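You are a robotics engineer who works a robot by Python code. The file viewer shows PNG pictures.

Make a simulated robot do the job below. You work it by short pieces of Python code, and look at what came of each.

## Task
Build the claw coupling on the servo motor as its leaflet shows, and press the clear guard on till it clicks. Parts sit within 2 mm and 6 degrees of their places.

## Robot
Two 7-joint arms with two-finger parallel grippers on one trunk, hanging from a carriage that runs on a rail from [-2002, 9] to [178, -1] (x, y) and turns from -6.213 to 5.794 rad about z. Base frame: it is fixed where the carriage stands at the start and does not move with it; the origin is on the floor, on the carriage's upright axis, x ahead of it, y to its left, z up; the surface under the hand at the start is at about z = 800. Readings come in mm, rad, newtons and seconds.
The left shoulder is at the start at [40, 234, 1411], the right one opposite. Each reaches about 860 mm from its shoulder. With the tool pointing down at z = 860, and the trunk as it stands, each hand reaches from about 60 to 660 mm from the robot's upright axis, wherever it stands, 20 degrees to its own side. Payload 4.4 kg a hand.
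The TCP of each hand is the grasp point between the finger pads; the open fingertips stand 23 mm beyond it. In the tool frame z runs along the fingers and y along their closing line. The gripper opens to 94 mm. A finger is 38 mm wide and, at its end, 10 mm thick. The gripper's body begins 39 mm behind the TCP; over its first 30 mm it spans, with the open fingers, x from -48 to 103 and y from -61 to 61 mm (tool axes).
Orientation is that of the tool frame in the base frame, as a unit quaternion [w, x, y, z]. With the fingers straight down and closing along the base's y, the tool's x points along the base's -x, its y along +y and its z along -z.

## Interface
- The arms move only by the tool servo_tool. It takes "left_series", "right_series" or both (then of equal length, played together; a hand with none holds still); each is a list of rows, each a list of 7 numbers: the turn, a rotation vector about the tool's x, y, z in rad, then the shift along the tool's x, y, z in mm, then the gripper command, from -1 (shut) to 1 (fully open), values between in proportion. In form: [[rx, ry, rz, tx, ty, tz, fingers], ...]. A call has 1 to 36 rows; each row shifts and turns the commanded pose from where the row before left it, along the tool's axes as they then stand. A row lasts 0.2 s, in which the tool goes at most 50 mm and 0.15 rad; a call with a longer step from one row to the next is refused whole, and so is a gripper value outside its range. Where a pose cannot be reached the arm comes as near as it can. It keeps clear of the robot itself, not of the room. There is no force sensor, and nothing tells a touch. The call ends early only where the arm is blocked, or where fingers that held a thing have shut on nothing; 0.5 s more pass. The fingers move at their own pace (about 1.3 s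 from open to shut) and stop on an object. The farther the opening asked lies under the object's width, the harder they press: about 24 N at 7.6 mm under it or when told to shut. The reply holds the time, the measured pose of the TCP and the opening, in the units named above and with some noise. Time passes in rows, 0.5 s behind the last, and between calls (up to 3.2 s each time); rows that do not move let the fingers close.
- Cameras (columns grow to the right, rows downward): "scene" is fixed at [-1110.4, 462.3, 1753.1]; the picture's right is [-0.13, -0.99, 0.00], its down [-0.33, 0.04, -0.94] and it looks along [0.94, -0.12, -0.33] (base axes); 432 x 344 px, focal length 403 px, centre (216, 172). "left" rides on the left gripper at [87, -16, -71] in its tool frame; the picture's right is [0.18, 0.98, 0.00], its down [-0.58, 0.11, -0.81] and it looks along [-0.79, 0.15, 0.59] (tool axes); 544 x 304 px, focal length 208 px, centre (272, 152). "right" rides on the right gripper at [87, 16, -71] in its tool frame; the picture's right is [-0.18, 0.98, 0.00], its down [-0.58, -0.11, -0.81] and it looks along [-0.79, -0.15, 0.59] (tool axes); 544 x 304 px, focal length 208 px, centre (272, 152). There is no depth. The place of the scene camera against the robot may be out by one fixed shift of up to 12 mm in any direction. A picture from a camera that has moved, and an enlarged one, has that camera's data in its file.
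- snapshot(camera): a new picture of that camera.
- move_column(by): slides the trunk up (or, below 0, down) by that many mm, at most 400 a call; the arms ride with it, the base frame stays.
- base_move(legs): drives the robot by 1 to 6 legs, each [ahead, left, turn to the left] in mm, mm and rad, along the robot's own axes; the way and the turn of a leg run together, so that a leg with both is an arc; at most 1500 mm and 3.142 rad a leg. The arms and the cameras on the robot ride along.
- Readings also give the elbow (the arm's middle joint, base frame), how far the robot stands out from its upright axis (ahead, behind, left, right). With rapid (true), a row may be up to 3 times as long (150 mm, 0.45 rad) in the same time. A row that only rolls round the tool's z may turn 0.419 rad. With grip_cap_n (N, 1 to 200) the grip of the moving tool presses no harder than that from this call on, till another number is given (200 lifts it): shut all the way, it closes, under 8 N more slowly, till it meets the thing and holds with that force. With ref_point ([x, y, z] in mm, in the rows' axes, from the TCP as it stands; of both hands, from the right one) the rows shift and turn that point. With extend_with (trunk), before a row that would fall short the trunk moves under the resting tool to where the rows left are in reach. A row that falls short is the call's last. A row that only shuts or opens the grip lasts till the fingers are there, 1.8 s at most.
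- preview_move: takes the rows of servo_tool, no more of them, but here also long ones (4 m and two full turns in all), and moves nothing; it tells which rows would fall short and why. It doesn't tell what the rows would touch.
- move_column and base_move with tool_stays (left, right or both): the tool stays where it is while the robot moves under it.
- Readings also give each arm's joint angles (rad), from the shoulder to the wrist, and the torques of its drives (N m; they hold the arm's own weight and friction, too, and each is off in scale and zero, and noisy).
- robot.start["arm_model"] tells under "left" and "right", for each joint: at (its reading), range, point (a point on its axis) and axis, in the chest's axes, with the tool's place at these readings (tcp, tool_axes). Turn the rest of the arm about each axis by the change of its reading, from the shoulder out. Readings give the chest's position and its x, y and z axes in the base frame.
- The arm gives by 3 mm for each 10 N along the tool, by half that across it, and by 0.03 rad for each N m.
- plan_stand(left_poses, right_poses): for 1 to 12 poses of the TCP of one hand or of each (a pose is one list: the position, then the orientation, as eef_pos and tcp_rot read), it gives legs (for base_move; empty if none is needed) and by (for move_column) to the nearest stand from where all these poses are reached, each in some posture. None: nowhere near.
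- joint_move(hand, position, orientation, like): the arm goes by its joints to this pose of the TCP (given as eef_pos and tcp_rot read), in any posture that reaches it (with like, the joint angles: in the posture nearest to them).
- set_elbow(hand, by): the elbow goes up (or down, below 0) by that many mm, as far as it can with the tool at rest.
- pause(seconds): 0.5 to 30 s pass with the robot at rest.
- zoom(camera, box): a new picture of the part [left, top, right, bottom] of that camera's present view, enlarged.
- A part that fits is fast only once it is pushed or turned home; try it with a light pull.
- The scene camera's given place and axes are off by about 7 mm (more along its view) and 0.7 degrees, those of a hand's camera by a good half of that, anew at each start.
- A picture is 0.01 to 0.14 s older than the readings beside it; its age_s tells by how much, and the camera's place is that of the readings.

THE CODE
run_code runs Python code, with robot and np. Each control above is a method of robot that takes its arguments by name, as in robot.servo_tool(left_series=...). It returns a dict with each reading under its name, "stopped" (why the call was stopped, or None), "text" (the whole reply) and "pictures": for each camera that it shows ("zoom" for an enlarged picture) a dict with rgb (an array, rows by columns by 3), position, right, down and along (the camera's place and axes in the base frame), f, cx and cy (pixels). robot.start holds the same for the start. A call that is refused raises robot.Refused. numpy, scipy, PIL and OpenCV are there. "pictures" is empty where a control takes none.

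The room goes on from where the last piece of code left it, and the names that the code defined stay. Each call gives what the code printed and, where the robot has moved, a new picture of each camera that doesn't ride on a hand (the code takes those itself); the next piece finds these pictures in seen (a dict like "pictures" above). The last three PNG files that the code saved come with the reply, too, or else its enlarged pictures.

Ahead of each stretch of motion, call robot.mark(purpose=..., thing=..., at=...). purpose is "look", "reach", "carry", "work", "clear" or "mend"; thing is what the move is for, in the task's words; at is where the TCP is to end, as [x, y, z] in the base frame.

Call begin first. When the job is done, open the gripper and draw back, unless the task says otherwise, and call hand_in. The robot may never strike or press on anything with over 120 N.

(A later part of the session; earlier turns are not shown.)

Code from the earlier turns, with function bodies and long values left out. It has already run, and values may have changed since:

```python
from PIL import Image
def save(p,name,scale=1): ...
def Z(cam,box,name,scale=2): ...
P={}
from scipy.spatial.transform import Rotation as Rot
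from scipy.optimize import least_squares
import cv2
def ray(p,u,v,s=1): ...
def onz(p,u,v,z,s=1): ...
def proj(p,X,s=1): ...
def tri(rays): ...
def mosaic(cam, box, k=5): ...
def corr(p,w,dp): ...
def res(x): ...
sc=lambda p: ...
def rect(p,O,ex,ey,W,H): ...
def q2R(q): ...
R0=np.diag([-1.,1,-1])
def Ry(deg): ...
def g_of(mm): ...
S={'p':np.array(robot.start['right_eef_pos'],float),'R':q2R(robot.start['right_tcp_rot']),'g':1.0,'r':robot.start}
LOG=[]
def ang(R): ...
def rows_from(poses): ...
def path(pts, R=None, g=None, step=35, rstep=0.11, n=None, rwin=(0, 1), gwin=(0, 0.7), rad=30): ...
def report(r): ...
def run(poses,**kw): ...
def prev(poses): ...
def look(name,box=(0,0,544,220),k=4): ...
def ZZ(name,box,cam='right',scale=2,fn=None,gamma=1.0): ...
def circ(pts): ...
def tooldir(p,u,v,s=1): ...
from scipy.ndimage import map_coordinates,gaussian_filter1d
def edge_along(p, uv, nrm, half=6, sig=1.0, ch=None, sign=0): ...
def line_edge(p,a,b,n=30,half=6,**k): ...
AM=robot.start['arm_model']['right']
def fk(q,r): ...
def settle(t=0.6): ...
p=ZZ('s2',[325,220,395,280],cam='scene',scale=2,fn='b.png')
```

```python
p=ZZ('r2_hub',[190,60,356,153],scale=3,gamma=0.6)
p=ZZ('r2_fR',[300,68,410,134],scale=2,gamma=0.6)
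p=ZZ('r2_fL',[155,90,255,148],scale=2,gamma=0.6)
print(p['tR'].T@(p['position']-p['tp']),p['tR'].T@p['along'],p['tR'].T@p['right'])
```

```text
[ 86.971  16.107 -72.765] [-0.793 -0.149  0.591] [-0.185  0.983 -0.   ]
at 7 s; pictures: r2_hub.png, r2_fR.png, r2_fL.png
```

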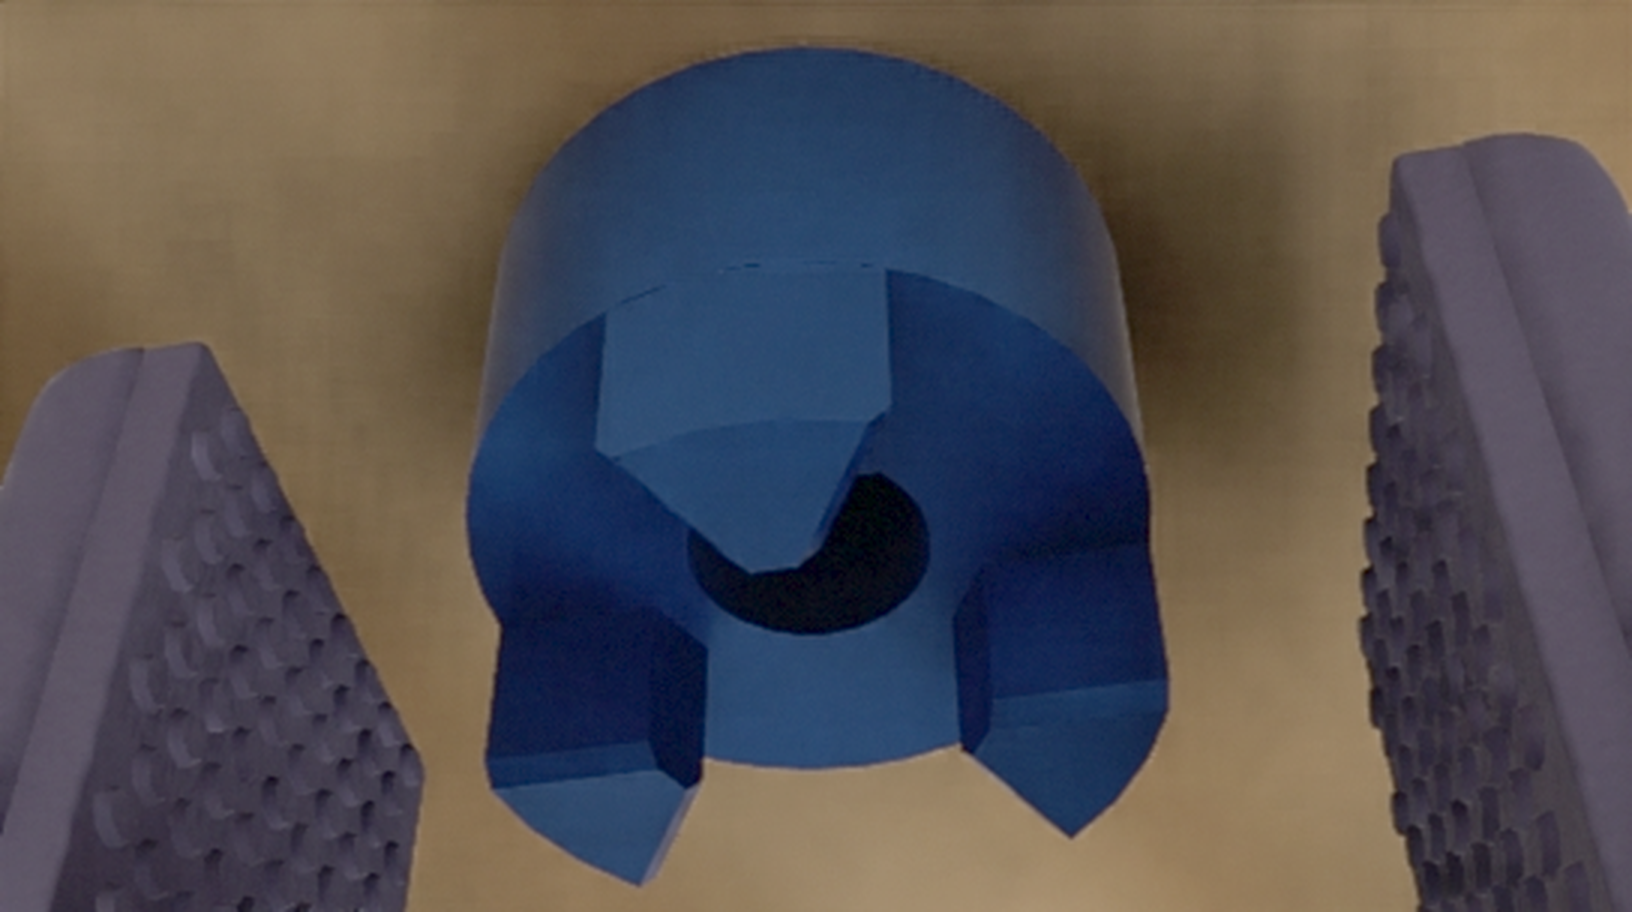

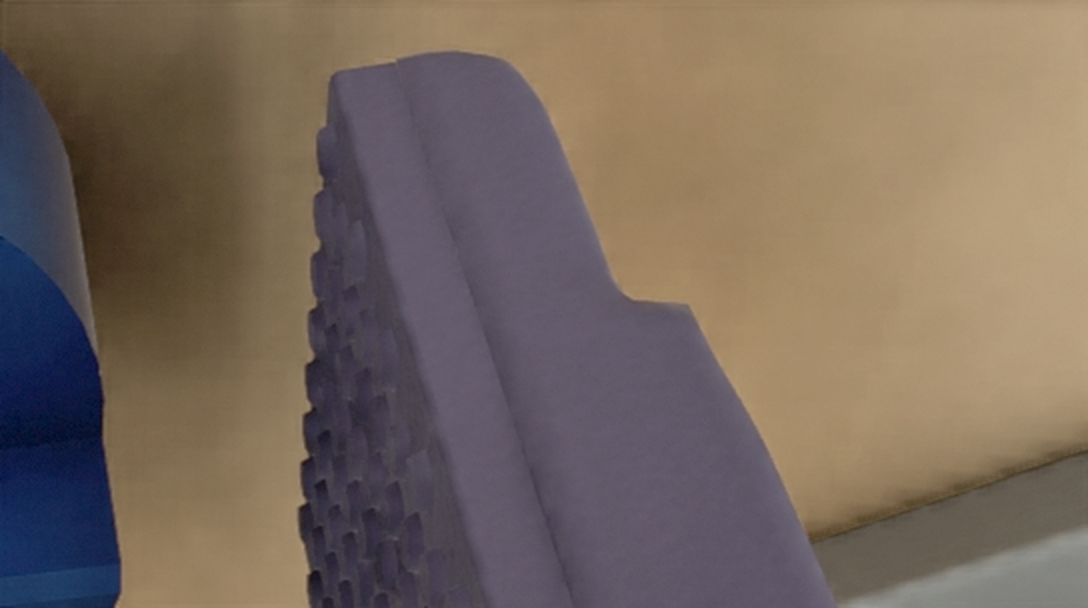

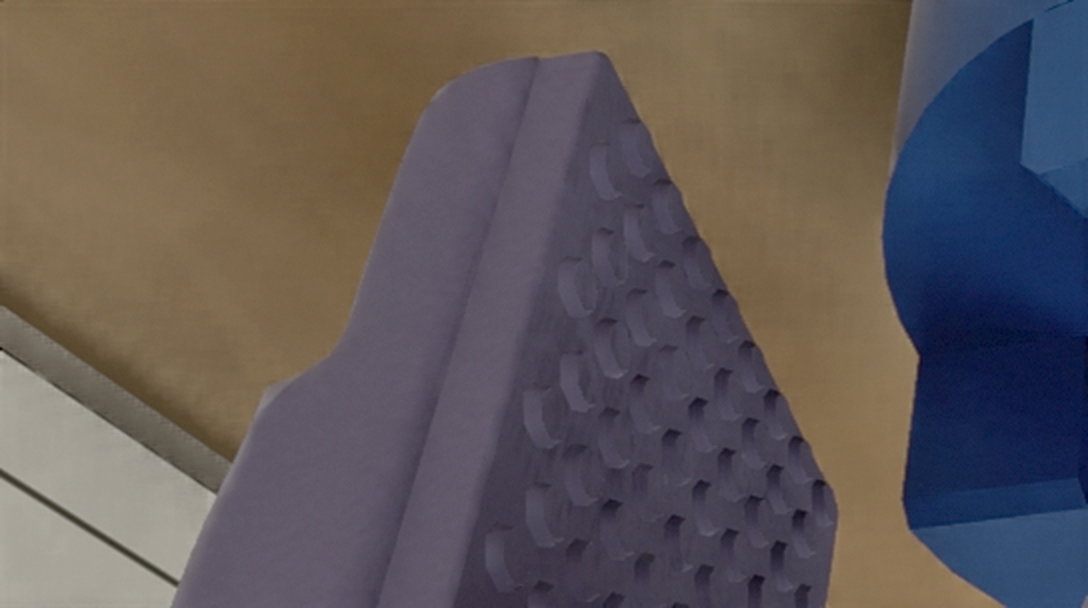

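```python
def camM(p): return np.stack([p['right'],p['down'],p['along']],1)
def cdir(p,u,v,s=1): return np.array([(u/s-p['cx'])/p['f'],(v/s-p['cy'])/p['f']])
RC0=Rot.from_matrix([P[n]['tR'].T@camM(P[n]) for n in['r0','r1','r1b','r2']]).mean().as_matrix()
FF={'notch':[('r1_fR',386,68,1),('r2_fR',397,61,1),('r1_fL',470,82,-1),('r2_fL',539,58,-1)],
'step':[('r1_fR',737,311,1),('r2_fR',690,305,1),('r1_fL',170,409,-1),('r2_fL',268,388,-1)],
'near':[('r1_fR',318,82,1),('r2_fR',333,73,1),('r1_fL',537,78,-1),('r2_fL',604,53,-1)],
'far':[('r1_fL',817,515,-1),('r2_fL',836,495,-1)]}
def resf(x):
    R=Rot.from_rotvec(x[:3]).as_matrix()@RC0;o=list(x[:3]/0.007)
    for i,(k,L) in enumerate(FF.items()):
        for n,u,v,sg in L:
            X=x[4+3*i:7+3*i].copy();X[1]=sg*(X[1]+P[n]['open']/2)-x[3]
            c=R.T@X;o+=list((c[:2]/c[2]-cdir(P[n],u,v,2))*1000)
    o.append((x[11]-x[14])/0.3)
    return o
s=least_squares(resf,[0,0,0,14,-66,5,92,-66,14,70,-66,1,92,-102,1,92]);print(s.x[:4],s.x[4:].reshape(-1,3),s.cost)
h1,h2=P['r1_hub'],P['r2_hub']
for a,b in [((744,181),(605,313)),((980,233),(886,269)),((562,783),(640,886)),((946,853),(1073,838)),((764,264),(616,459)),((974,307),(868,423)),((1072,612),(1150,540)),((639,606),(649,741))]:
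    print(tri([ray(h1,*a,3),ray(h2,*b,3)]))
```

```text
[ 0.001  0.    -0.004 13.638] [[ -64.172    3.661   90.094]
 [ -64.071   12.559   68.575]
 [ -64.931    0.572   90.814]
 [-100.652    0.49    90.332]] 12.218063377368498
(array([ 359.725, -339.296,  821.596]), [0.7048920817591032, 0.7048920817589552])
(array([ 365.114, -325.346,  821.782]), [0.6837531892876597, 0.6837531892877493])
(array([ 388.5  , -356.914,  834.289]), [0.6475977863715628, 0.6475977863714967])
(array([ 398.165, -331.937,  834.465]), [0.7585339173081892, 0.7585339173081025])
(array([ 359.874, -338.066,  833.444]), [0.8428483140418517, 0.8428483140417996])
(array([ 364.015, -326.147,  834.213]), [0.7652016522564105, 0.7652016522563753])
(array([ 389.592, -321.691,  822.137]), [0.7364229175351863, 0.7364229175351037])
(array([ 378.589, -349.449,  832.887]), [0.8334410499823681, 0.8334410499822372])
at 7 s; pictures: none, as the robot has not moved
```

```python
CAL={'c':np.array([82.8,13.65,-68.0]),'w':np.array([0.0005,0,-0.003])}
C0=np.array([87.7,15.8,-72.4])
def tcam(p):
    # picture with camera expressed in the tool frame
    q=dict(p);M=Rot.from_rotvec(CAL['w']).as_matrix()@RC0
    q.update(position=CAL['c'].copy(),right=M[:,0],down=M[:,1],along=M[:,2]);return q
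def toolpose(p,src='cam'):
    U,_,V=np.linalg.svd(camM(p)@RC0.T);R=U@V
    return (p['position']-R@C0,R) if src=='cam' else (p['tp'],R)
def wcam(p,src='cam'):
    t,R=toolpose(p,src);q=tcam(p)
    q.update(position=t+R@q['position'],right=R@q['right'],down=R@q['down'],along=R@q['along']);return q
for src in('cam','tcp'):
    print(src)
    for a,b in [((744,181),(605,313)),((980,233),(886,269)),((562,783),(640,886)),((946,853),(1073,838)),((1072,612),(1150,540)),((639,606),(649,741))]:
        print(tri([ray(wcam(h1,src),*a,3),ray(wcam(h2,src),*b,3)]))
def fit_edges(views,model,x0,prior=None,halves=(8,4,2.5),thr=1.0,draw=None,scale=2,gamma=0.7,verbose=True):
    # model(x,i) -> (camera, list of (N,3) polylines) for view i
    x=np.array(x0,float)
    for half in halves:
        obs=[]
        for i,p in enumerate(views):
            cam,curves=model(x,i);o=[]
            for C in curves:
                uv=proj(cam,C);tg=np.gradient(uv,axis=0);tg/=np.linalg.norm(tg,axis=1)[:,None];nr=np.c_[-tg[:,1],tg[:,0]]
                e,st=edge_along(p,uv,nr,half)
                H,W=p['rgb'].shape[:2]
                ok=(st>thr)&(uv[:,0]>3)&(uv[:,0]<W-3)&(uv[:,1]>3)&(uv[:,1]<H-3)
                o.append((e,nr,ok))
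            obs.append(o)
        def f(x):
            out=[]
            for i in range(len(views)):
                cam,curves=model(x,i)
                for C,(e,nr,ok) in zip(curves,obs[i]): out.append((((proj(cam,C)-e)*nr).sum(1))[ok])
            out=np.concatenate(out);out=np.sign(out)*np.sqrt(np.log1p((out/.5)**2))*.5
            return np.r_[out,prior(x)] if prior else out
        s=least_squares(f,x,x_scale='jac');x=s.x
    if verbose: print('fit',x,'rms',np.sqrt(np.mean(s.fun**2)).round(3),'n',len(s.fun))
    if draw:
        for i,p in enumerate(views):
            if i>=len(draw) or not draw[i]: continue
            im=cv2.resize((255*(p['rgb']/255.)**gamma).astype(np.uint8),None,fx=scale,fy=scale,interpolation=cv2.INTER_CUBIC)
            cam,curves=model(x,i)
            for C,(e,nr,ok) in zip(curves,obs[i]):
                for (u,v),k in zip(proj(cam,C,scale),ok): cv2.circle(im,(int(round((u-.5)*16)),int(round((v-.5)*16))),20,(0,255,0) if k else (255,0,255),-1,cv2.LINE_AA,4)
            Image.fromarray(im).save(draw[i])
    return x
def arc(r,z,a0,a1,n=None):
    n=n or max(4,int(abs(a1-a0)/5));a=np.radians(np.linspace(a0,a1,n));return np.c_[r*np.cos(a),r*np.sin(a),np.full(n,z)]
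def seg(a,b,n=8,m=0.08):
    a=np.array(a,float);b=np.array(b,float);return a+np.linspace(m,1-m,n)[:,None]*(b-a)
def Rz(d): return Rot.from_euler('z',d,degrees=True).as_matrix()
def place(curves,pos,yaw,tilt=(0,0)):
    R=Rot.from_rotvec(np.radians([tilt[0],tilt[1],0])).as_matrix()@Rz(yaw);return [C@R.T+np.array(pos) for C in curves]
# hub frame: flat claw at 180 deg
def hubcurves(R,H,rb,d,hc,view):
    c=[arc(R,0,*((125,265) if view==0 else (100,240))),arc(R,H,92,152),arc(R,H,208,270),arc(R,H,-12,25) if view==0 else arc(R,H,-28,12),arc(rb,H,-125,125) if view==0 else arc(rb,H,-90,125)]
    c+=[seg((d,9.5,H+hc),(d,19.5,H+hc)),seg((d,-9.5,H+hc),(d,-19.5,H+hc))]
    if view==0: c+=[seg((d,9.5,H),(d,19.5,H)),seg((d,-9.5,H),(d,-19.5,H))]
    return c
V=[P['r1b_hub'],h2]
def mh(x,i): return wcam(V[i]),place(hubcurves(20,*x[9:13],i),x[3*i:3*i+3],x[6],x[7:9])
x=fit_edges(V,mh,[382,-341.5,798,382,-341.5,798,-21.3,0,0,20,7.1,2.6,11],draw=['a.png','b.png'],halves=(10,6,3,2))
print(toolpose(h2)[0],h2['tp'],toolpose(V[0])[0],V[0]['tp'])
```

```text
cam
(array([ 362.921, -341.446,  819.789]), [0.08342114005738363, 0.0834211400574548])
(array([ 368.288, -327.809,  819.732]), [0.16780352630594872, 0.16780352630603063])
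(array([ 391.899, -359.053,  831.324]), [0.2208247056592234, 0.22082470565931267])
(array([ 401.759, -334.459,  831.068]), [0.1584216615360624, 0.15842166153609652])
(array([ 393.115, -324.307,  818.987]), [0.17833604751169013, 0.17833604751159213])
(array([ 381.965, -351.637,  830.102]), [0.024487607483841572, 0.024487607483799727])
tcp
(array([ 362.665, -341.161,  819.746]), [0.7527841793632672, 0.752784179363238])
(array([ 368.242, -327.591,  819.299]), [0.8439198385728995, 0.8439198385729257])
(array([ 391.98 , -358.971,  830.878]), [0.8958751948217969, 0.8958751948217762])
(array([ 402.27 , -334.391,  830.189]), [0.8053359016354535, 0.8053359016355148])
(array([ 393.638, -324.17 ,  817.893]), [0.8290100010204843, 0.8290100010204097])
(array([ 381.977, -351.508,  829.69 ]), [0.6999479285584045, 0.6999479285581871])
fit [ 383.698 -341.405  798.844  383.594 -341.934  798.97   -24.094   -0.035   -0.196   19.617    7.143    1.072   13.064] rms 0.205 n 241
[ 383.975 -340.46   837.94 ] [ 383.2 -340.5  837.6] [ 370.471 -342.621  950.047] [ 370.7 -341.8  950.2]
at 7 s; pictures: a.png, b.png
```

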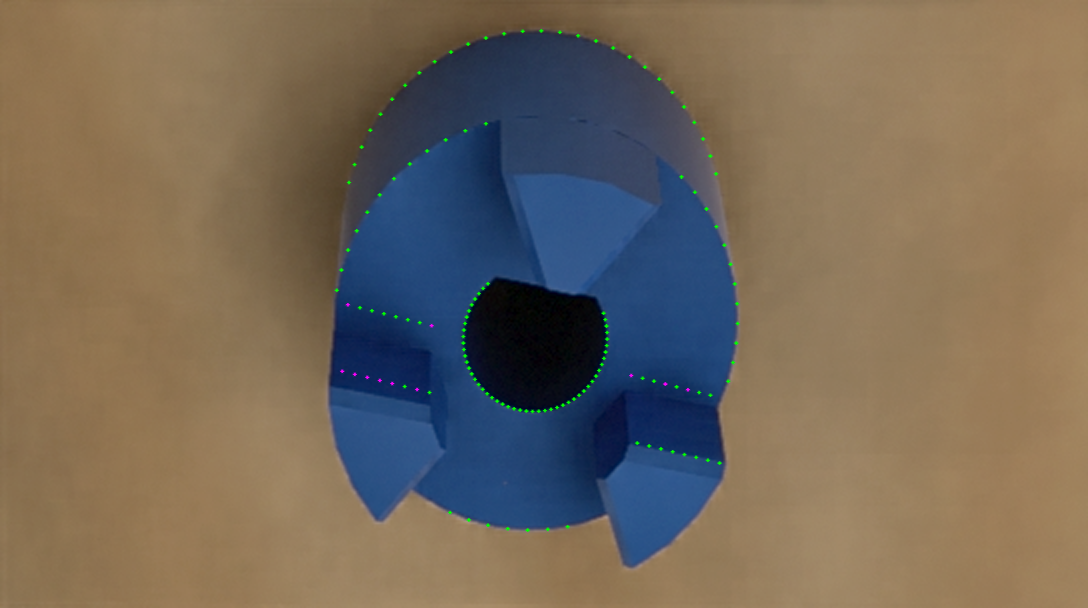

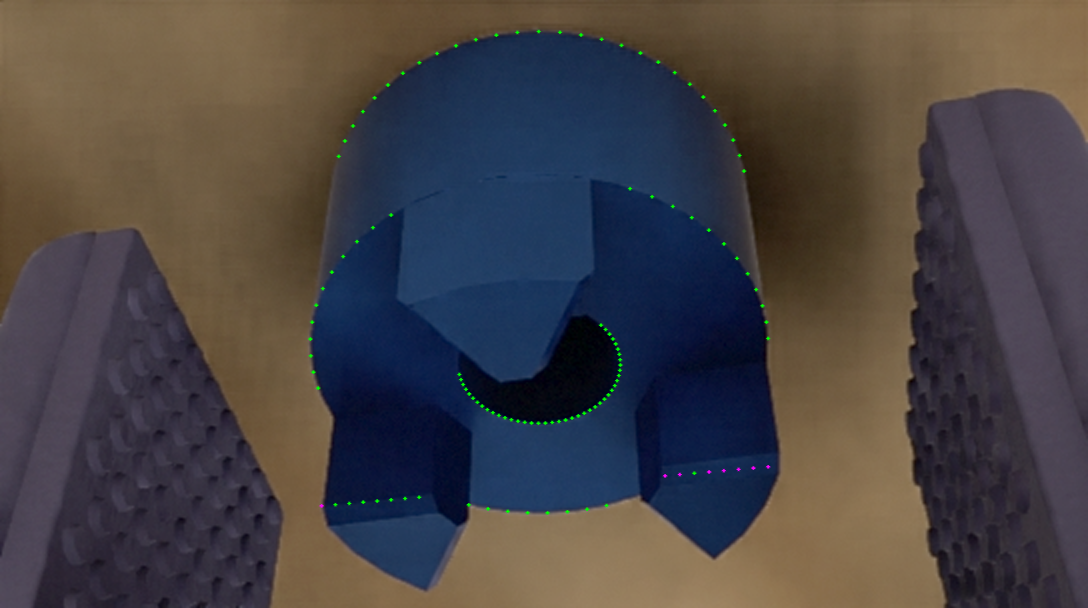

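```python
x[6]=-21.3;x[11]=2.5;x[12]=11
xh=fit_edges(V,mh,x,draw=[],halves=(3,2,2))
robot.mark(purpose='reach',thing='blue hub of the claw coupling',at=[382.6,-342,825.2])
ps_=path([[382.6,-342.0,825.2]],g=g_of(50),n=3,gwin=(0,1))
ps_+= [(ps_[-1][0],ps_[-1][1],-1.0)]*2
r=run(ps_)
def hubT(R,H,rb,d,hc):
    c=[arc(R,0,115,225),arc(R,H,112,152),arc(R,H,208,230),arc(R,H,-28,10),arc(rb,H,-30,125)]
    c+=[seg((d,9.5,H+hc),(d,17.5,H+hc)),seg((d,-9.5,H+hc),(d,-17.5,H+hc)),seg((d+1,9.5,H+hc+1.5),(d+1,17.5,H+hc+1.5))][:2]
    return c
p=ZZ('r3_hub',[180,66,364,170],scale=2,gamma=0.6,fn='x.png')
def mt(x,i): return tcam(p),place(hubT(20,*xh[9:13]),x[:3],x[3],x[4:6])
def ucam(p):
    # camera in the upright tool frame (x ahead, y left, z up, origin TCP)
    q=tcam(p)
    for k in('position','right','down','along'): q[k]=R0@q[k]
    return q
def mt(x,i): return ucam(p),place(hubT(20,*xh[9:13]),x[:3],x[3],x[4:6])
xt=fit_edges([p],mt,[0,0,-26,0,0,0],draw=['a.png'],halves=(6,3,2))
print(toolpose(p)[0],ang(toolpose(p)[1]))
```

```text
fit [ 383.68  -341.404  798.894  383.564 -341.925  799.022  -21.399   -0.036   -0.171   19.587    7.144    2.988   10.705] rms 0.159 n 255
t 8.7 stopped None | cmd [ 382.6 -342.   825.2] [  0.   0. -21.] | meas [ 383.7 -342.9  824.6] [  0.113  -0.021 -21.091] | d [ 1.1 -0.9 -0.6] open 39.3
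   elbow [105.8, -457.6, 1117.8] q [0.141, 0.693, -0.66, 1.499, 0.67, -1.234, 0.836] tau [9.23, 8.35, 5.73, 4.73, -0.17, -0.07, -0.03] chest [-0.6, -0.1, 1410.4]
fit [ -0.293  -0.264 -25.546  -0.332  -0.133  -0.044] rms 0.175 n 87
[ 383.018 -341.704  824.457] [  0.049   0.134 -21.071]
at 9 s; pictures: scene, x.png, a.png
```

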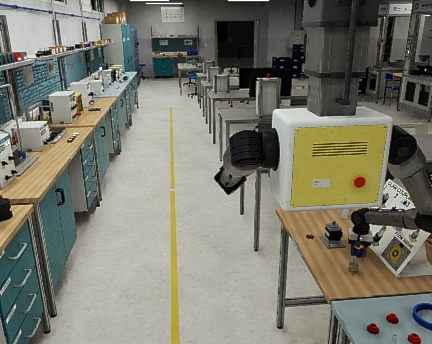

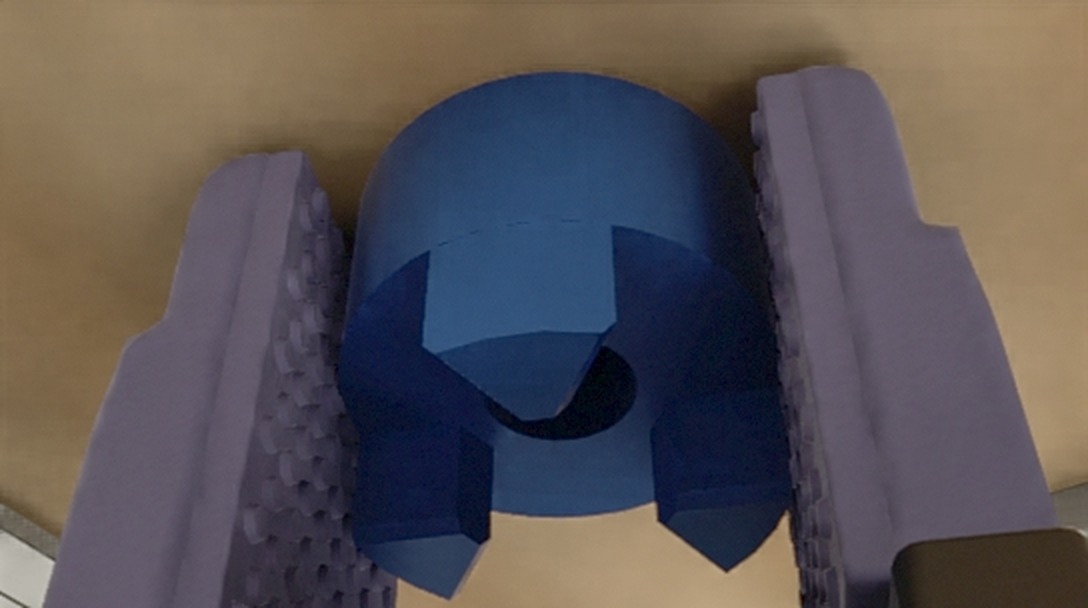

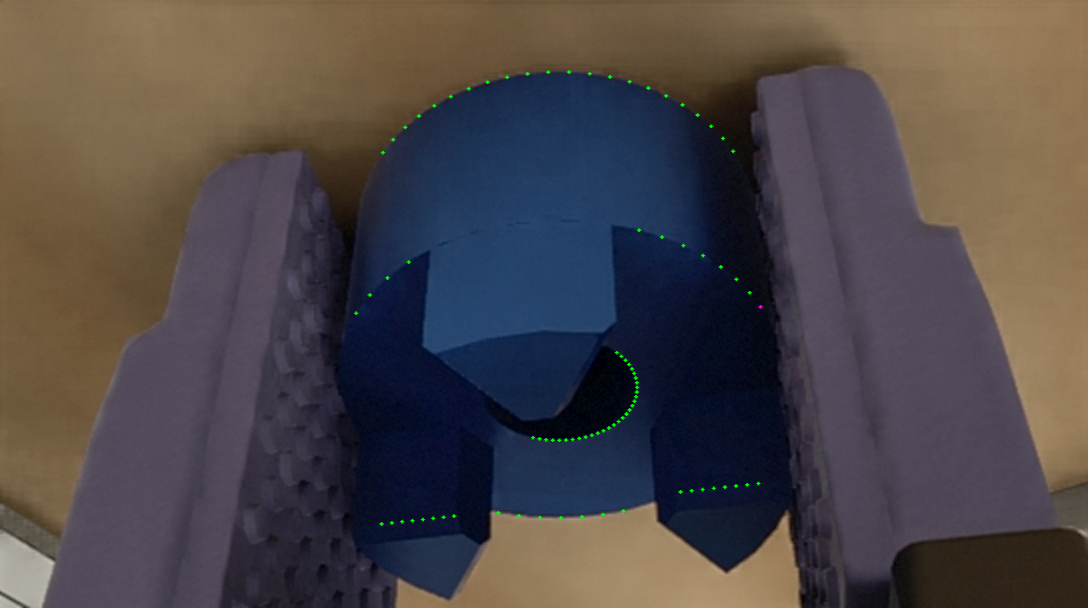

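```python
m0,m1=wcam(P['r_motor']),wcam(P['r1_mot'])
a=tri([ray(m0,659,296,2),ray(m1,1143,578,3)]);b=tri([ray(m0,589,309,2),ray(m1,974,594,3)]);print(a,b)
print(tri([ray(m0,440,137,2),ray(m1,570,285,3)]))
for z in(890,892,894):
    print('boss top',z,circ([onz(m0,*uv,z,2) for uv in [(680,141),(750,165),(780,220),(540,205),(450,310),(428,390),(450,465)]]),circ([onz(m1,*uv,z,3) for uv in [(1180,368),(1000,383),(800,465),(680,560),(645,630),(700,718)]]))
for z in(910,912,914):
    print('shaft top',z,circ([onz(m0,*uv,z,2) for uv in [(631,376),(614,400),(620,434),(650,437),(685,415),(706,380),(703,364)]]))
for z in(894,896):
    print('collar',z,circ([onz(m0,*uv,z,2) for uv in [(640,271),(675,290),(580,295),(545,345),(541,375),(570,401)]]),circ([onz(m1,*uv,z,3) for uv in [(1100,544),(1180,567),(1197,605),(1000,560),(920,605),(897,650)]]))
```

```text
(array([ 503.307, -267.491,  894.241]), [0.03859664600344435, 0.038596646003302544]) (array([ 503.249, -276.999,  894.397]), [0.10182858705304147, 0.10182858705304827])
(array([ 480.337, -299.939,  885.008]), [0.013041712281989528, 0.013041712281913751])
boss top 890 (array([ 508.225, -272.307]), np.float64(23.168717369147192), np.float64(0.36921531502564864)) (array([ 510.842, -270.745]), np.float64(23.846201511908614), np.float64(0.3026567876396997))
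boss top 892 (array([ 507.164, -273.351]), np.float64(23.039571670396636), np.float64(0.3671572567790884)) (array([ 507.346, -271.656]), np.float64(23.47273884875462), np.float64(0.2979167870205987))
boss top 894 (array([ 506.102, -274.394]), np.float64(22.910425971648714), np.float64(0.36509919853258177)) (array([ 503.849, -272.567]), np.float64(23.09927618560806), np.float64(0.2931767864014135))
shaft top 910 (array([ 509.22 , -271.524]), np.float64(5.901721336771215), np.float64(0.05687989862303363))
shaft top 912 (array([ 508.09 , -272.634]), np.float64(5.866882334419185), np.float64(0.05654412558185204))
shaft top 914 (array([ 506.96 , -273.743]), np.float64(5.832043332084525), np.float64(0.05620835254062151))
collar 894 (array([ 508.098, -272.644]), np.float64(8.880095208980324), np.float64(0.10740004313786888)) (array([ 507.904, -272.242]), np.float64(8.591716245791716), np.float64(0.11580636737747348))
collar 896 (array([ 507.025, -273.697]), np.float64(8.830038256661231), np.float64(0.10679463084084989)) (array([ 504.342, -273.159]), np.float64(8.452807770735097), np.float64(0.11393404228731643))
at 9 s; pictures: none, as the robot has not moved
```

```python
robot.mark(purpose='carry',thing='blue hub onto the motor shaft',at=[508,-272.2,946])
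r=run(path([[388,-339,945],[508,-272.2,972],[508,-272.2,946]],R=Ry(0),step=32,rwin=(0.1,0.85),rad=55))
settle()
p=look('r4');save(p,'a.png',0.7)
p=ZZ('r4_hub',[180,66,364,170],scale=1,gamma=0.6,fn='x.png')
xt=fit_edges([p],mt,xt,halves=(4,3,2))
print(toolpose(p)[0],ang(toolpose(p)[1]))
p=ZZ('r4_mot',[170,35,374,150],scale=3,gamma=0.8,fn='b.png')
p=ZZ('s4',[315,205,355,240],cam='scene',scale=2,fn='c.png')
```

```text
t 11.4 stopped None | cmd [ 508.  -272.2  946. ] [-0.  0.  0.] | meas [ 510.7 -270.9  946.6] [ 0.229 -0.115 -0.115] | d [2.7 1.3 0.6] open 39.3
   elbow [223.7, -419.5, 1137.5] q [0.518, 0.579, -0.749, 1.48, 0.752, -1.541, 0.548] tau [14.89, 5.13, 6.66, 4.79, -0.22, 0.01, -0.02] chest [-0.6, -0.1, 1410.5]
t 12.0 stopped None | cmd [ 508.  -272.2  946. ] [-0.  0.  0.] | meas [ 511.  -272.3  946.5] [ 0.229 -0.115 -0.115] | d [ 3.  -0.1  0.5] open 39.3
   elbow [223.7, -419.5, 1137.5] q [0.517, 0.579, -0.749, 1.48, 0.75, -1.539, 0.546] tau [15.19, 4.83, 6.6, 5.03, -0.14, -0.07, -0.02] chest [-0.6, -0.1, 1410.4]
fit [ -0.279  -0.268 -25.543  -1.408  -0.068  -0.018] rms 0.277 n 73
[ 509.737 -271.31   945.413] [ 0.117 -0.119 -0.039]
at 12 s; pictures: scene, x.png, b.png, c.png
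```

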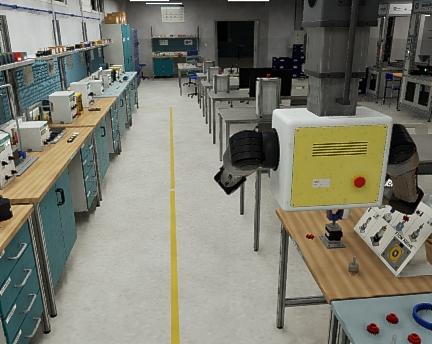

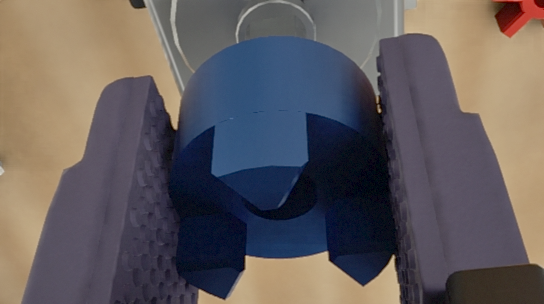

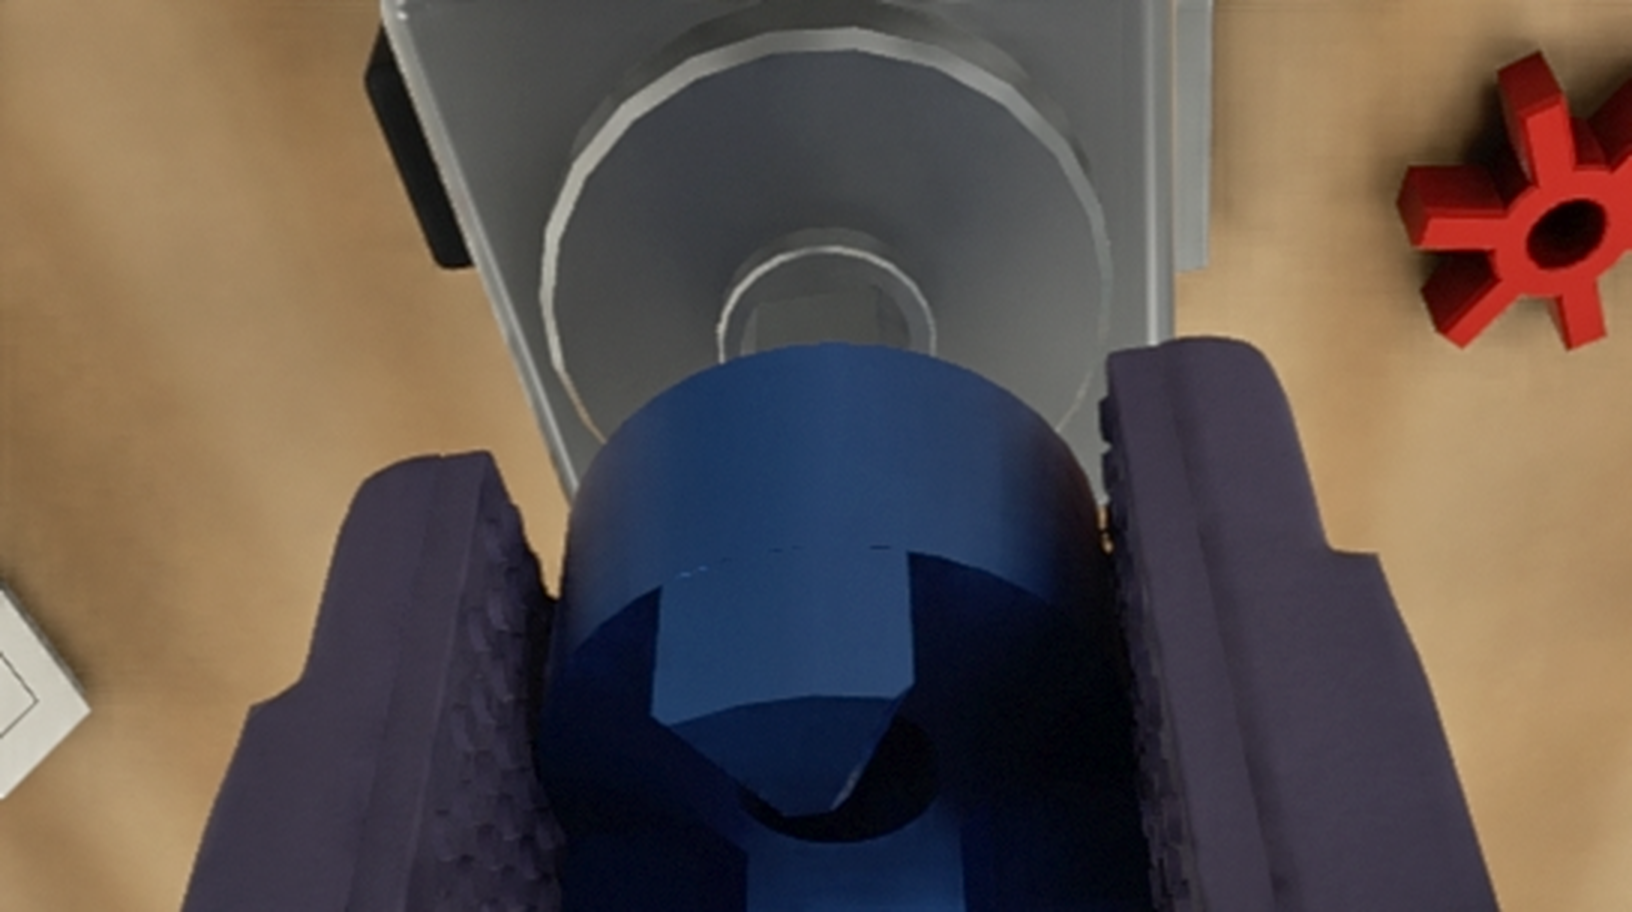

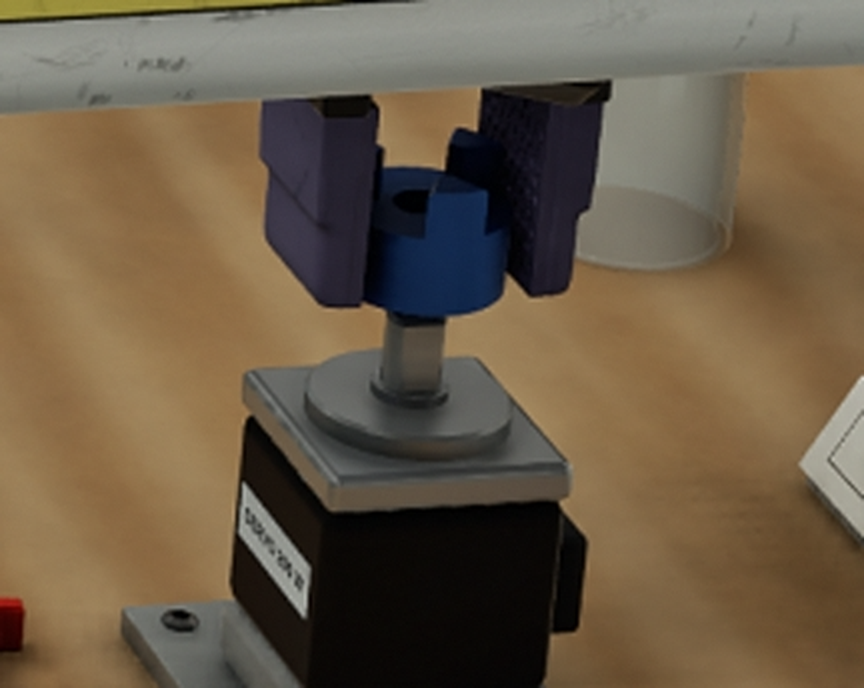

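```python
def parc(r,z,a0,a1,N=24,n=None):
    n=n or max(4,int(abs(a1-a0)/4));a=np.linspace(a0,a1,n);st=360/N
    rr=r*np.cos(np.radians(st/2))/np.cos(np.radians((a%st)-st/2));a=np.radians(a)
    return np.c_[rr*np.cos(a),rr*np.sin(a),np.full(n,z)]
p=ZZ('r4_mot2',[205,22,345,100],scale=3,gamma=0.8,fn='x.png')
m4=wcam(P['r4_mot'])
print(tri([ray(m0,659,296,2),ray(m1,1143,578,3),ray(m4,877,287,3)]),tri([ray(m0,589,309,2),ray(m1,974,594,3),ray(m4,758,306,3)]))
for z in(890,891,892): print(circ([onz(m4,*uv,z,3) for uv in [(852,50),(770,55),(693,79),(630,122),(585,178),(557,243),(553,310),(935,66),(1003,108),(1058,160)]]))
VM=[P['r_motor'],P['r1_mot'],P['r4_mot2']]
def motcurves(i,rb,rc,hc,rs,hs):
    if i==0: return [parc(rb,0,100,350),parc(rc,hc,140,300),arc(rs,hs,-120,120)]
    if i==1: return [parc(rb,0,170,330),parc(rc,hc,130,280)]
    return [parc(rb,0,100,280),parc(rc,hc,95,260)]
def mm(x,i):
    off=np.zeros(3) if i==2 else x[9+3*i:12+3*i]
    return wcam(VM[i]),place(motcurves(i,*x[4:9]),x[:3]+off,x[3])
xm=fit_edges(VM,mm,[508.1,-272.3,891,-0.5,23.4,8.6,3,5.9,21]+[0]*6,prior=lambda x:np.r_[x[9:15]/0.3,x[3]+.5],draw=['a.png','b.png','c.png'],halves=(3,2,1.5))
```

```text
(array([ 503.336, -267.19 ,  893.875]), [0.21011797325244894, 0.3807733080569486, 0.5555817979012647]) (array([ 503.126, -276.823,  894.162]), [0.24668152837943044, 0.3403980188412296, 0.5306369169092418])
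(array([ 508.111, -271.935]), np.float64(23.00815949950493), np.float64(0.08174868314381588))
(array([ 507.451, -271.817]), np.float64(22.821426972083067), np.float64(0.08108521685409559))
(array([ 506.791, -271.7  ]), np.float64(22.634694444665698), np.float64(0.08042175056435108))
fit [ 508.203 -271.841  890.559   -0.45    23.24     8.698    2.436    6.007   21.645    0.176   -0.439   -0.13     0.428   -0.269    0.48 ] rms 0.378 n 268
at 12 s; pictures: a.png, b.png, c.png
```

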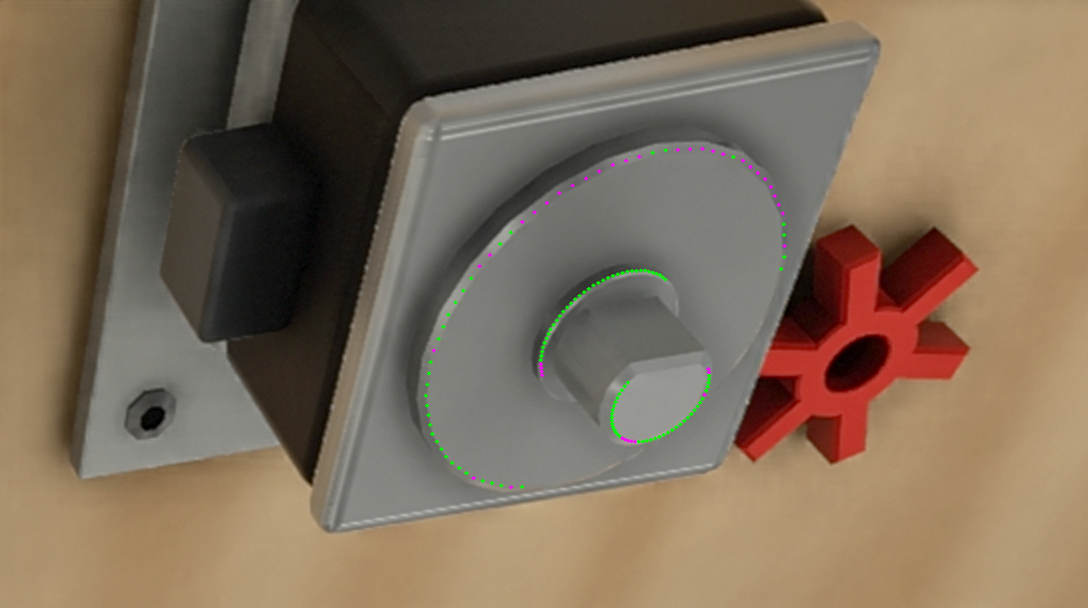

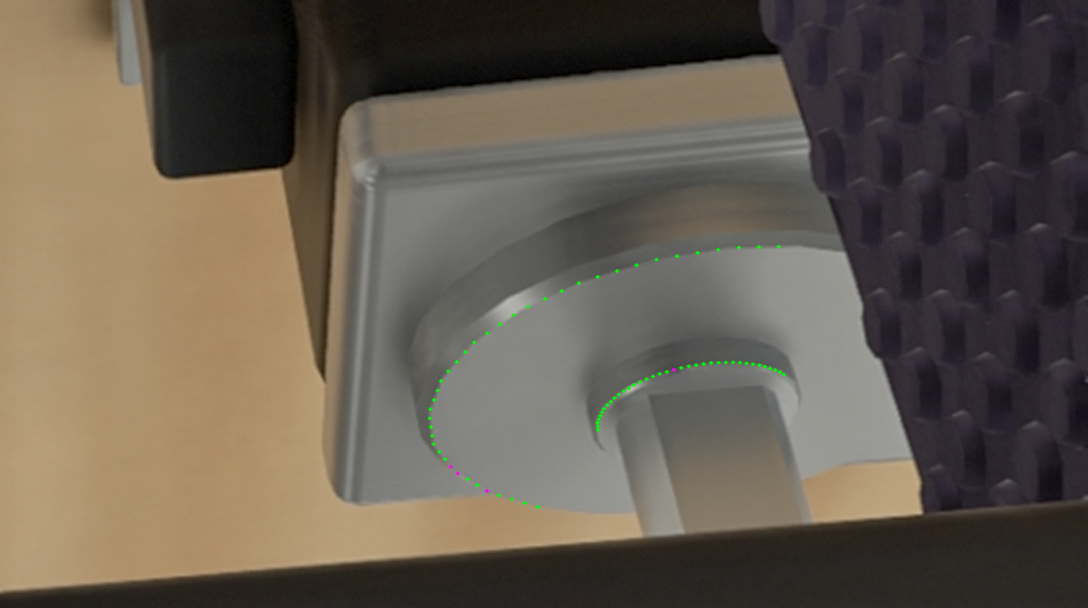

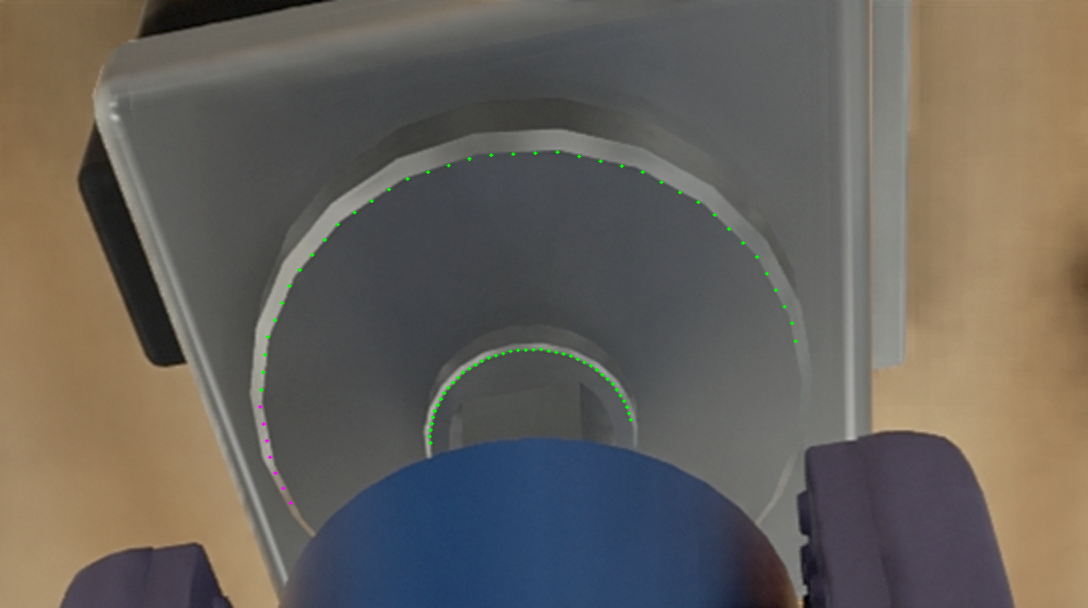

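```python
MOT=np.array([508.1,-271.9,890.1])
def now():
    p=robot.snapshot(camera='right')['pictures']['right'];t,R=toolpose(p);return t,R
def held(off):
    t,R=now();X=t+R@R0@np.array(off);print('   tool',t,ang(R),'part',X,'rel',X-MOT);return X
def rel(d,yaw=0,**k):
    return path([S['p']+np.array(d,float)],R=Rz(yaw)@S['R'],**k)
HO=[-0.28,-0.27,-25.95]
robot.mark(purpose='carry',thing='blue hub onto the motor shaft',at=[508.4,-271.6,940])
r=run(rel([-1.4,-0.3,-5.5],n=3))
X=held(HO)
```

```text
t 12.9 stopped None | cmd [ 506.6 -272.5  940.5] [-0.  0.  0.] | meas [ 507.5 -272.3  938.3] [ 0.229 -0.115 -0.229] | d [ 0.9  0.2 -2.2] open 39.3
   elbow [214.3, -419.3, 1138.9] q [0.508, 0.578, -0.75, 1.473, 0.747, -1.525, 0.545] tau [14.92, 4.44, 6.38, 5.07, -0.25, -0.11, 0.03] chest [-0.6, -0.1, 1410.4]
   tool [ 506.408 -271.636  939.649] [ 0.267 -0.14  -0.104] part [ 506.248 -271.969  913.699] rel [-1.852 -0.069 23.599]
at 13 s; pictures: scene
```

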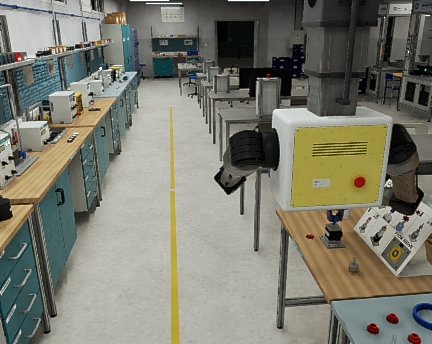

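```python
def motfit(name,a=(105,275),box=(190,25,360,120),draw='a.png',x0=None):
    p=ZZ(name,list(box),scale=1,fn='x.png')
    def m(x,i): return wcam(p),place([parc(23.0,0,*a),parc(24.0,-1,*a)],x[:3],-0.45)
    x0=MOT if x0 is None else x0
    return fit_edges([p],m,x0,prior=lambda x:[(x[2]-MOT[2])/0.3],draw=[draw],halves=(2.5,2,1.5))
settle(0.5)
X=held(HO)
xm=motfit('r5',a=(115,260))
```

```text
t 13.4 stopped None | cmd [ 506.6 -272.5  940.5] [-0.  0.  0.] | meas [ 507.4 -272.2  938.3] [ 0.229 -0.115 -0.115] | d [ 0.8  0.3 -2.2] open 39.3
   elbow [214.3, -419.3, 1138.9] q [0.508, 0.578, -0.75, 1.473, 0.745, -1.527, 0.545] tau [15.27, 4.75, 6.6, 4.99, -0.2, -0.07, -0.01] chest [-0.6, -0.1, 1410.4]
   tool [ 506.29  -271.637  939.628] [ 0.252 -0.149 -0.098] part [ 506.124 -271.974  913.678] rel [-1.976 -0.074 23.578]
fit [ 507.433 -271.891  890.365] rms 0.351 n 73
at 13 s; pictures: scene, x.png, a.png
```

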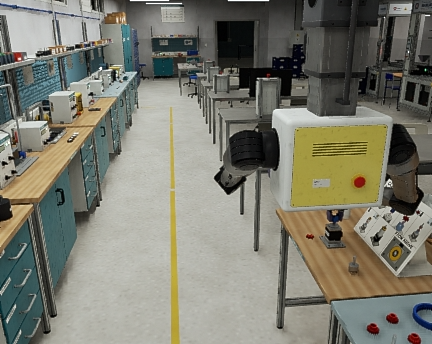

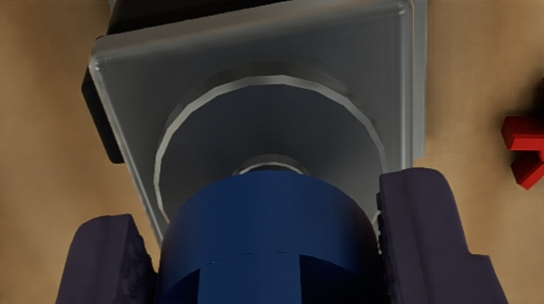

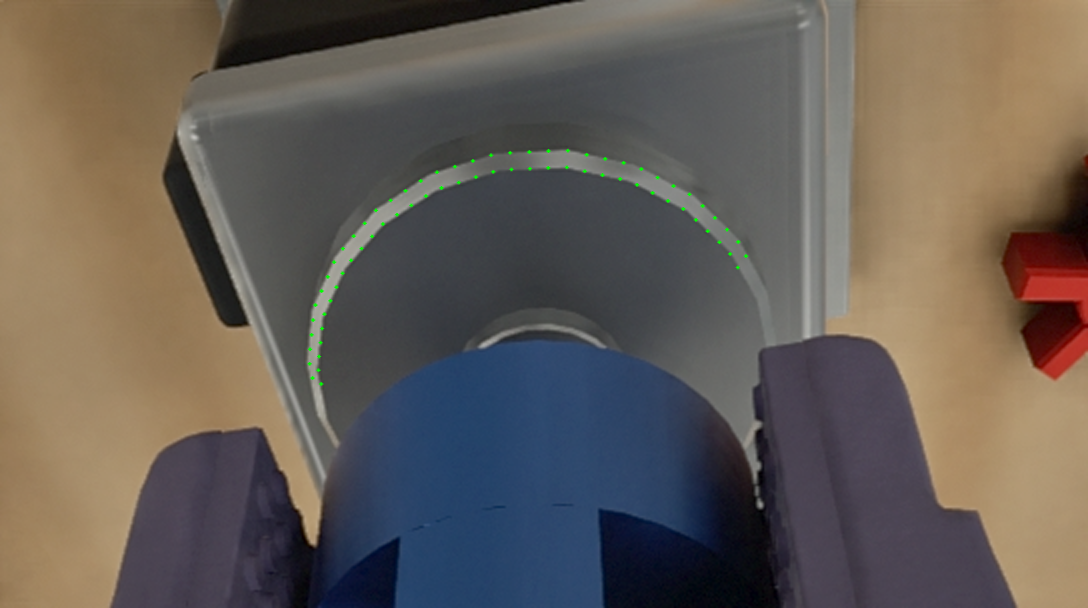

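```python
robot.mark(purpose='carry',thing='blue hub onto the motor shaft',at=[507.8,-271.6,934])
p0=S['p'].copy()
r=run([(p0+np.array(d),S['R'],-1.0) for d in [(0.8,0,-0.8),(1.1,0,-1.8),(1.1,0,-3),(1.1,0,-4.5),(1.1,0,-6.5)]])
X=held(HO)
xm=motfit('r6',a=(125,235))
```

```text
t 14.7 stopped None | cmd [ 507.7 -272.5  934. ] [-0.  0.  0.] | meas [ 508.5 -273.   933.6] [ 0.229 -0.115 -0.229] | d [ 0.8 -0.5 -0.4] open 39.3
   elbow [218.6, -420.1, 1136.0] q [0.506, 0.572, -0.754, 1.456, 0.742, -1.515, 0.538] tau [15.19, 4.66, 6.35, 4.74, -0.33, -0.15, -0.05] chest [-0.6, 0.0, 1410.4]
   tool [ 507.06  -271.832  933.668] [ 0.144 -0.169 -0.078] part [ 506.845 -272.179  907.718] rel [-1.255 -0.279 17.618]
fit [ 508.103 -272.093  890.099] rms 0.333 n 5
at 15 s; pictures: scene, x.png, a.png
```

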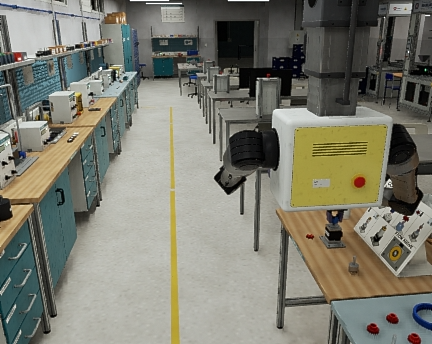

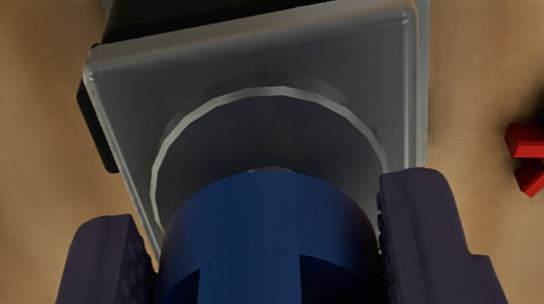

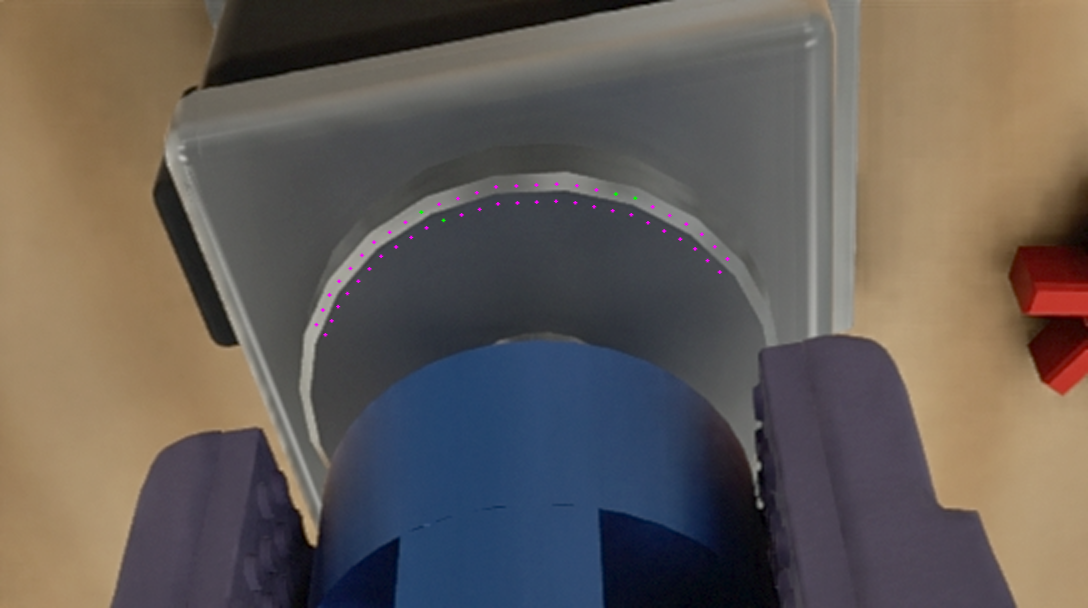

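```python
def jac(r):
    q=np.array(r['right_joint angles']);p0,R0_=fk(q,r);J=np.zeros((6,7))
    for i in range(7):
        q2=q.copy();q2[i]+=1e-4;p1,R1=fk(q2,r);J[:3,i]=(p1-p0)/1e-4/1000;J[3:,i]=Rot.from_matrix(R1@R0_.T).as_rotvec()/1e-4
    return J
def force(tau0):
    r=S['r'];d=np.array(r['right_joint torques'])-tau0
    F=np.linalg.lstsq(jac(r)[:3].T,d,rcond=None)[0];print('   push force about',F);return F
tau0=np.mean([l[2]['right_joint torques'] for l in LOG[-2:]],0)
def motfit(name,a=(115,255),box=(190,25,360,120),draw='a.png',new=True):
    p=ZZ(name,list(box),scale=1,fn='x.png') if new else P[name]
    def m(x,i): return wcam(p),place([parc(23.0,0,*a),parc(24.0,-1,*a)],x[:3],-0.45)
    g=cv2.GaussianBlur(p['rgb'].astype(np.float32).mean(2),(0,0),1);G=np.hypot(*np.gradient(g))
    best=max(((map_coordinates(G,(proj(c,np.vstack(C))-.5).T[::-1],order=1).sum(),dx,dy) for dx in np.arange(-3,3,.25) for dy in np.arange(-2,2,.25) for c,C in [m(MOT+[dx,dy,0],0)]))
    return fit_edges([p],m,MOT+[best[1],best[2],0],prior=lambda x:[(x[2]-MOT[2])/0.5],draw=[draw],halves=(2.5,2,1.5))
motfit('r6',new=False,draw=None)
robot.mark(purpose='work',thing='blue hub pressed onto the motor shaft',at=[507.8,-272,919])
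r=run(rel([0,0,-17],n=6))
X=held(HO);force(tau0)
xm=motfit('r7',a=(135,225))
p=ZZ('s7',[315,210,355,245],cam='scene',scale=2,fn='c.png')
```

```text
fit [ 506.97  -271.977  890.383] rms 0.254 n 71
t 16.1 stopped None | cmd [ 507.7 -272.5  917. ] [-0.  0.  0.] | meas [ 506.5 -272.8  919.8] [ 0.229 -0.    -0.115] | d [-1.2 -0.3  2.8] open 39.3
   elbow [218.1, -413.6, 1132.1] q [0.501, 0.559, -0.759, 1.415, 0.733, -1.482, 0.522] tau [12.15, 5.71, 5.11, 3.13, -0.45, 0.04, -0.03] chest [-0.5, -0.2, 1410.6]
   tool [ 508.075 -271.675  919.228] [ 0.141 -0.043 -0.013] part [ 507.859 -271.964  893.278] rel [-0.241 -0.064  3.178]
   push force about [-0.175 -1.838 -5.93 ]
fit [ 507.681 -271.691  890.185] rms 0.259 n 45
at 16 s; pictures: scene, x.png, a.png, c.png
```

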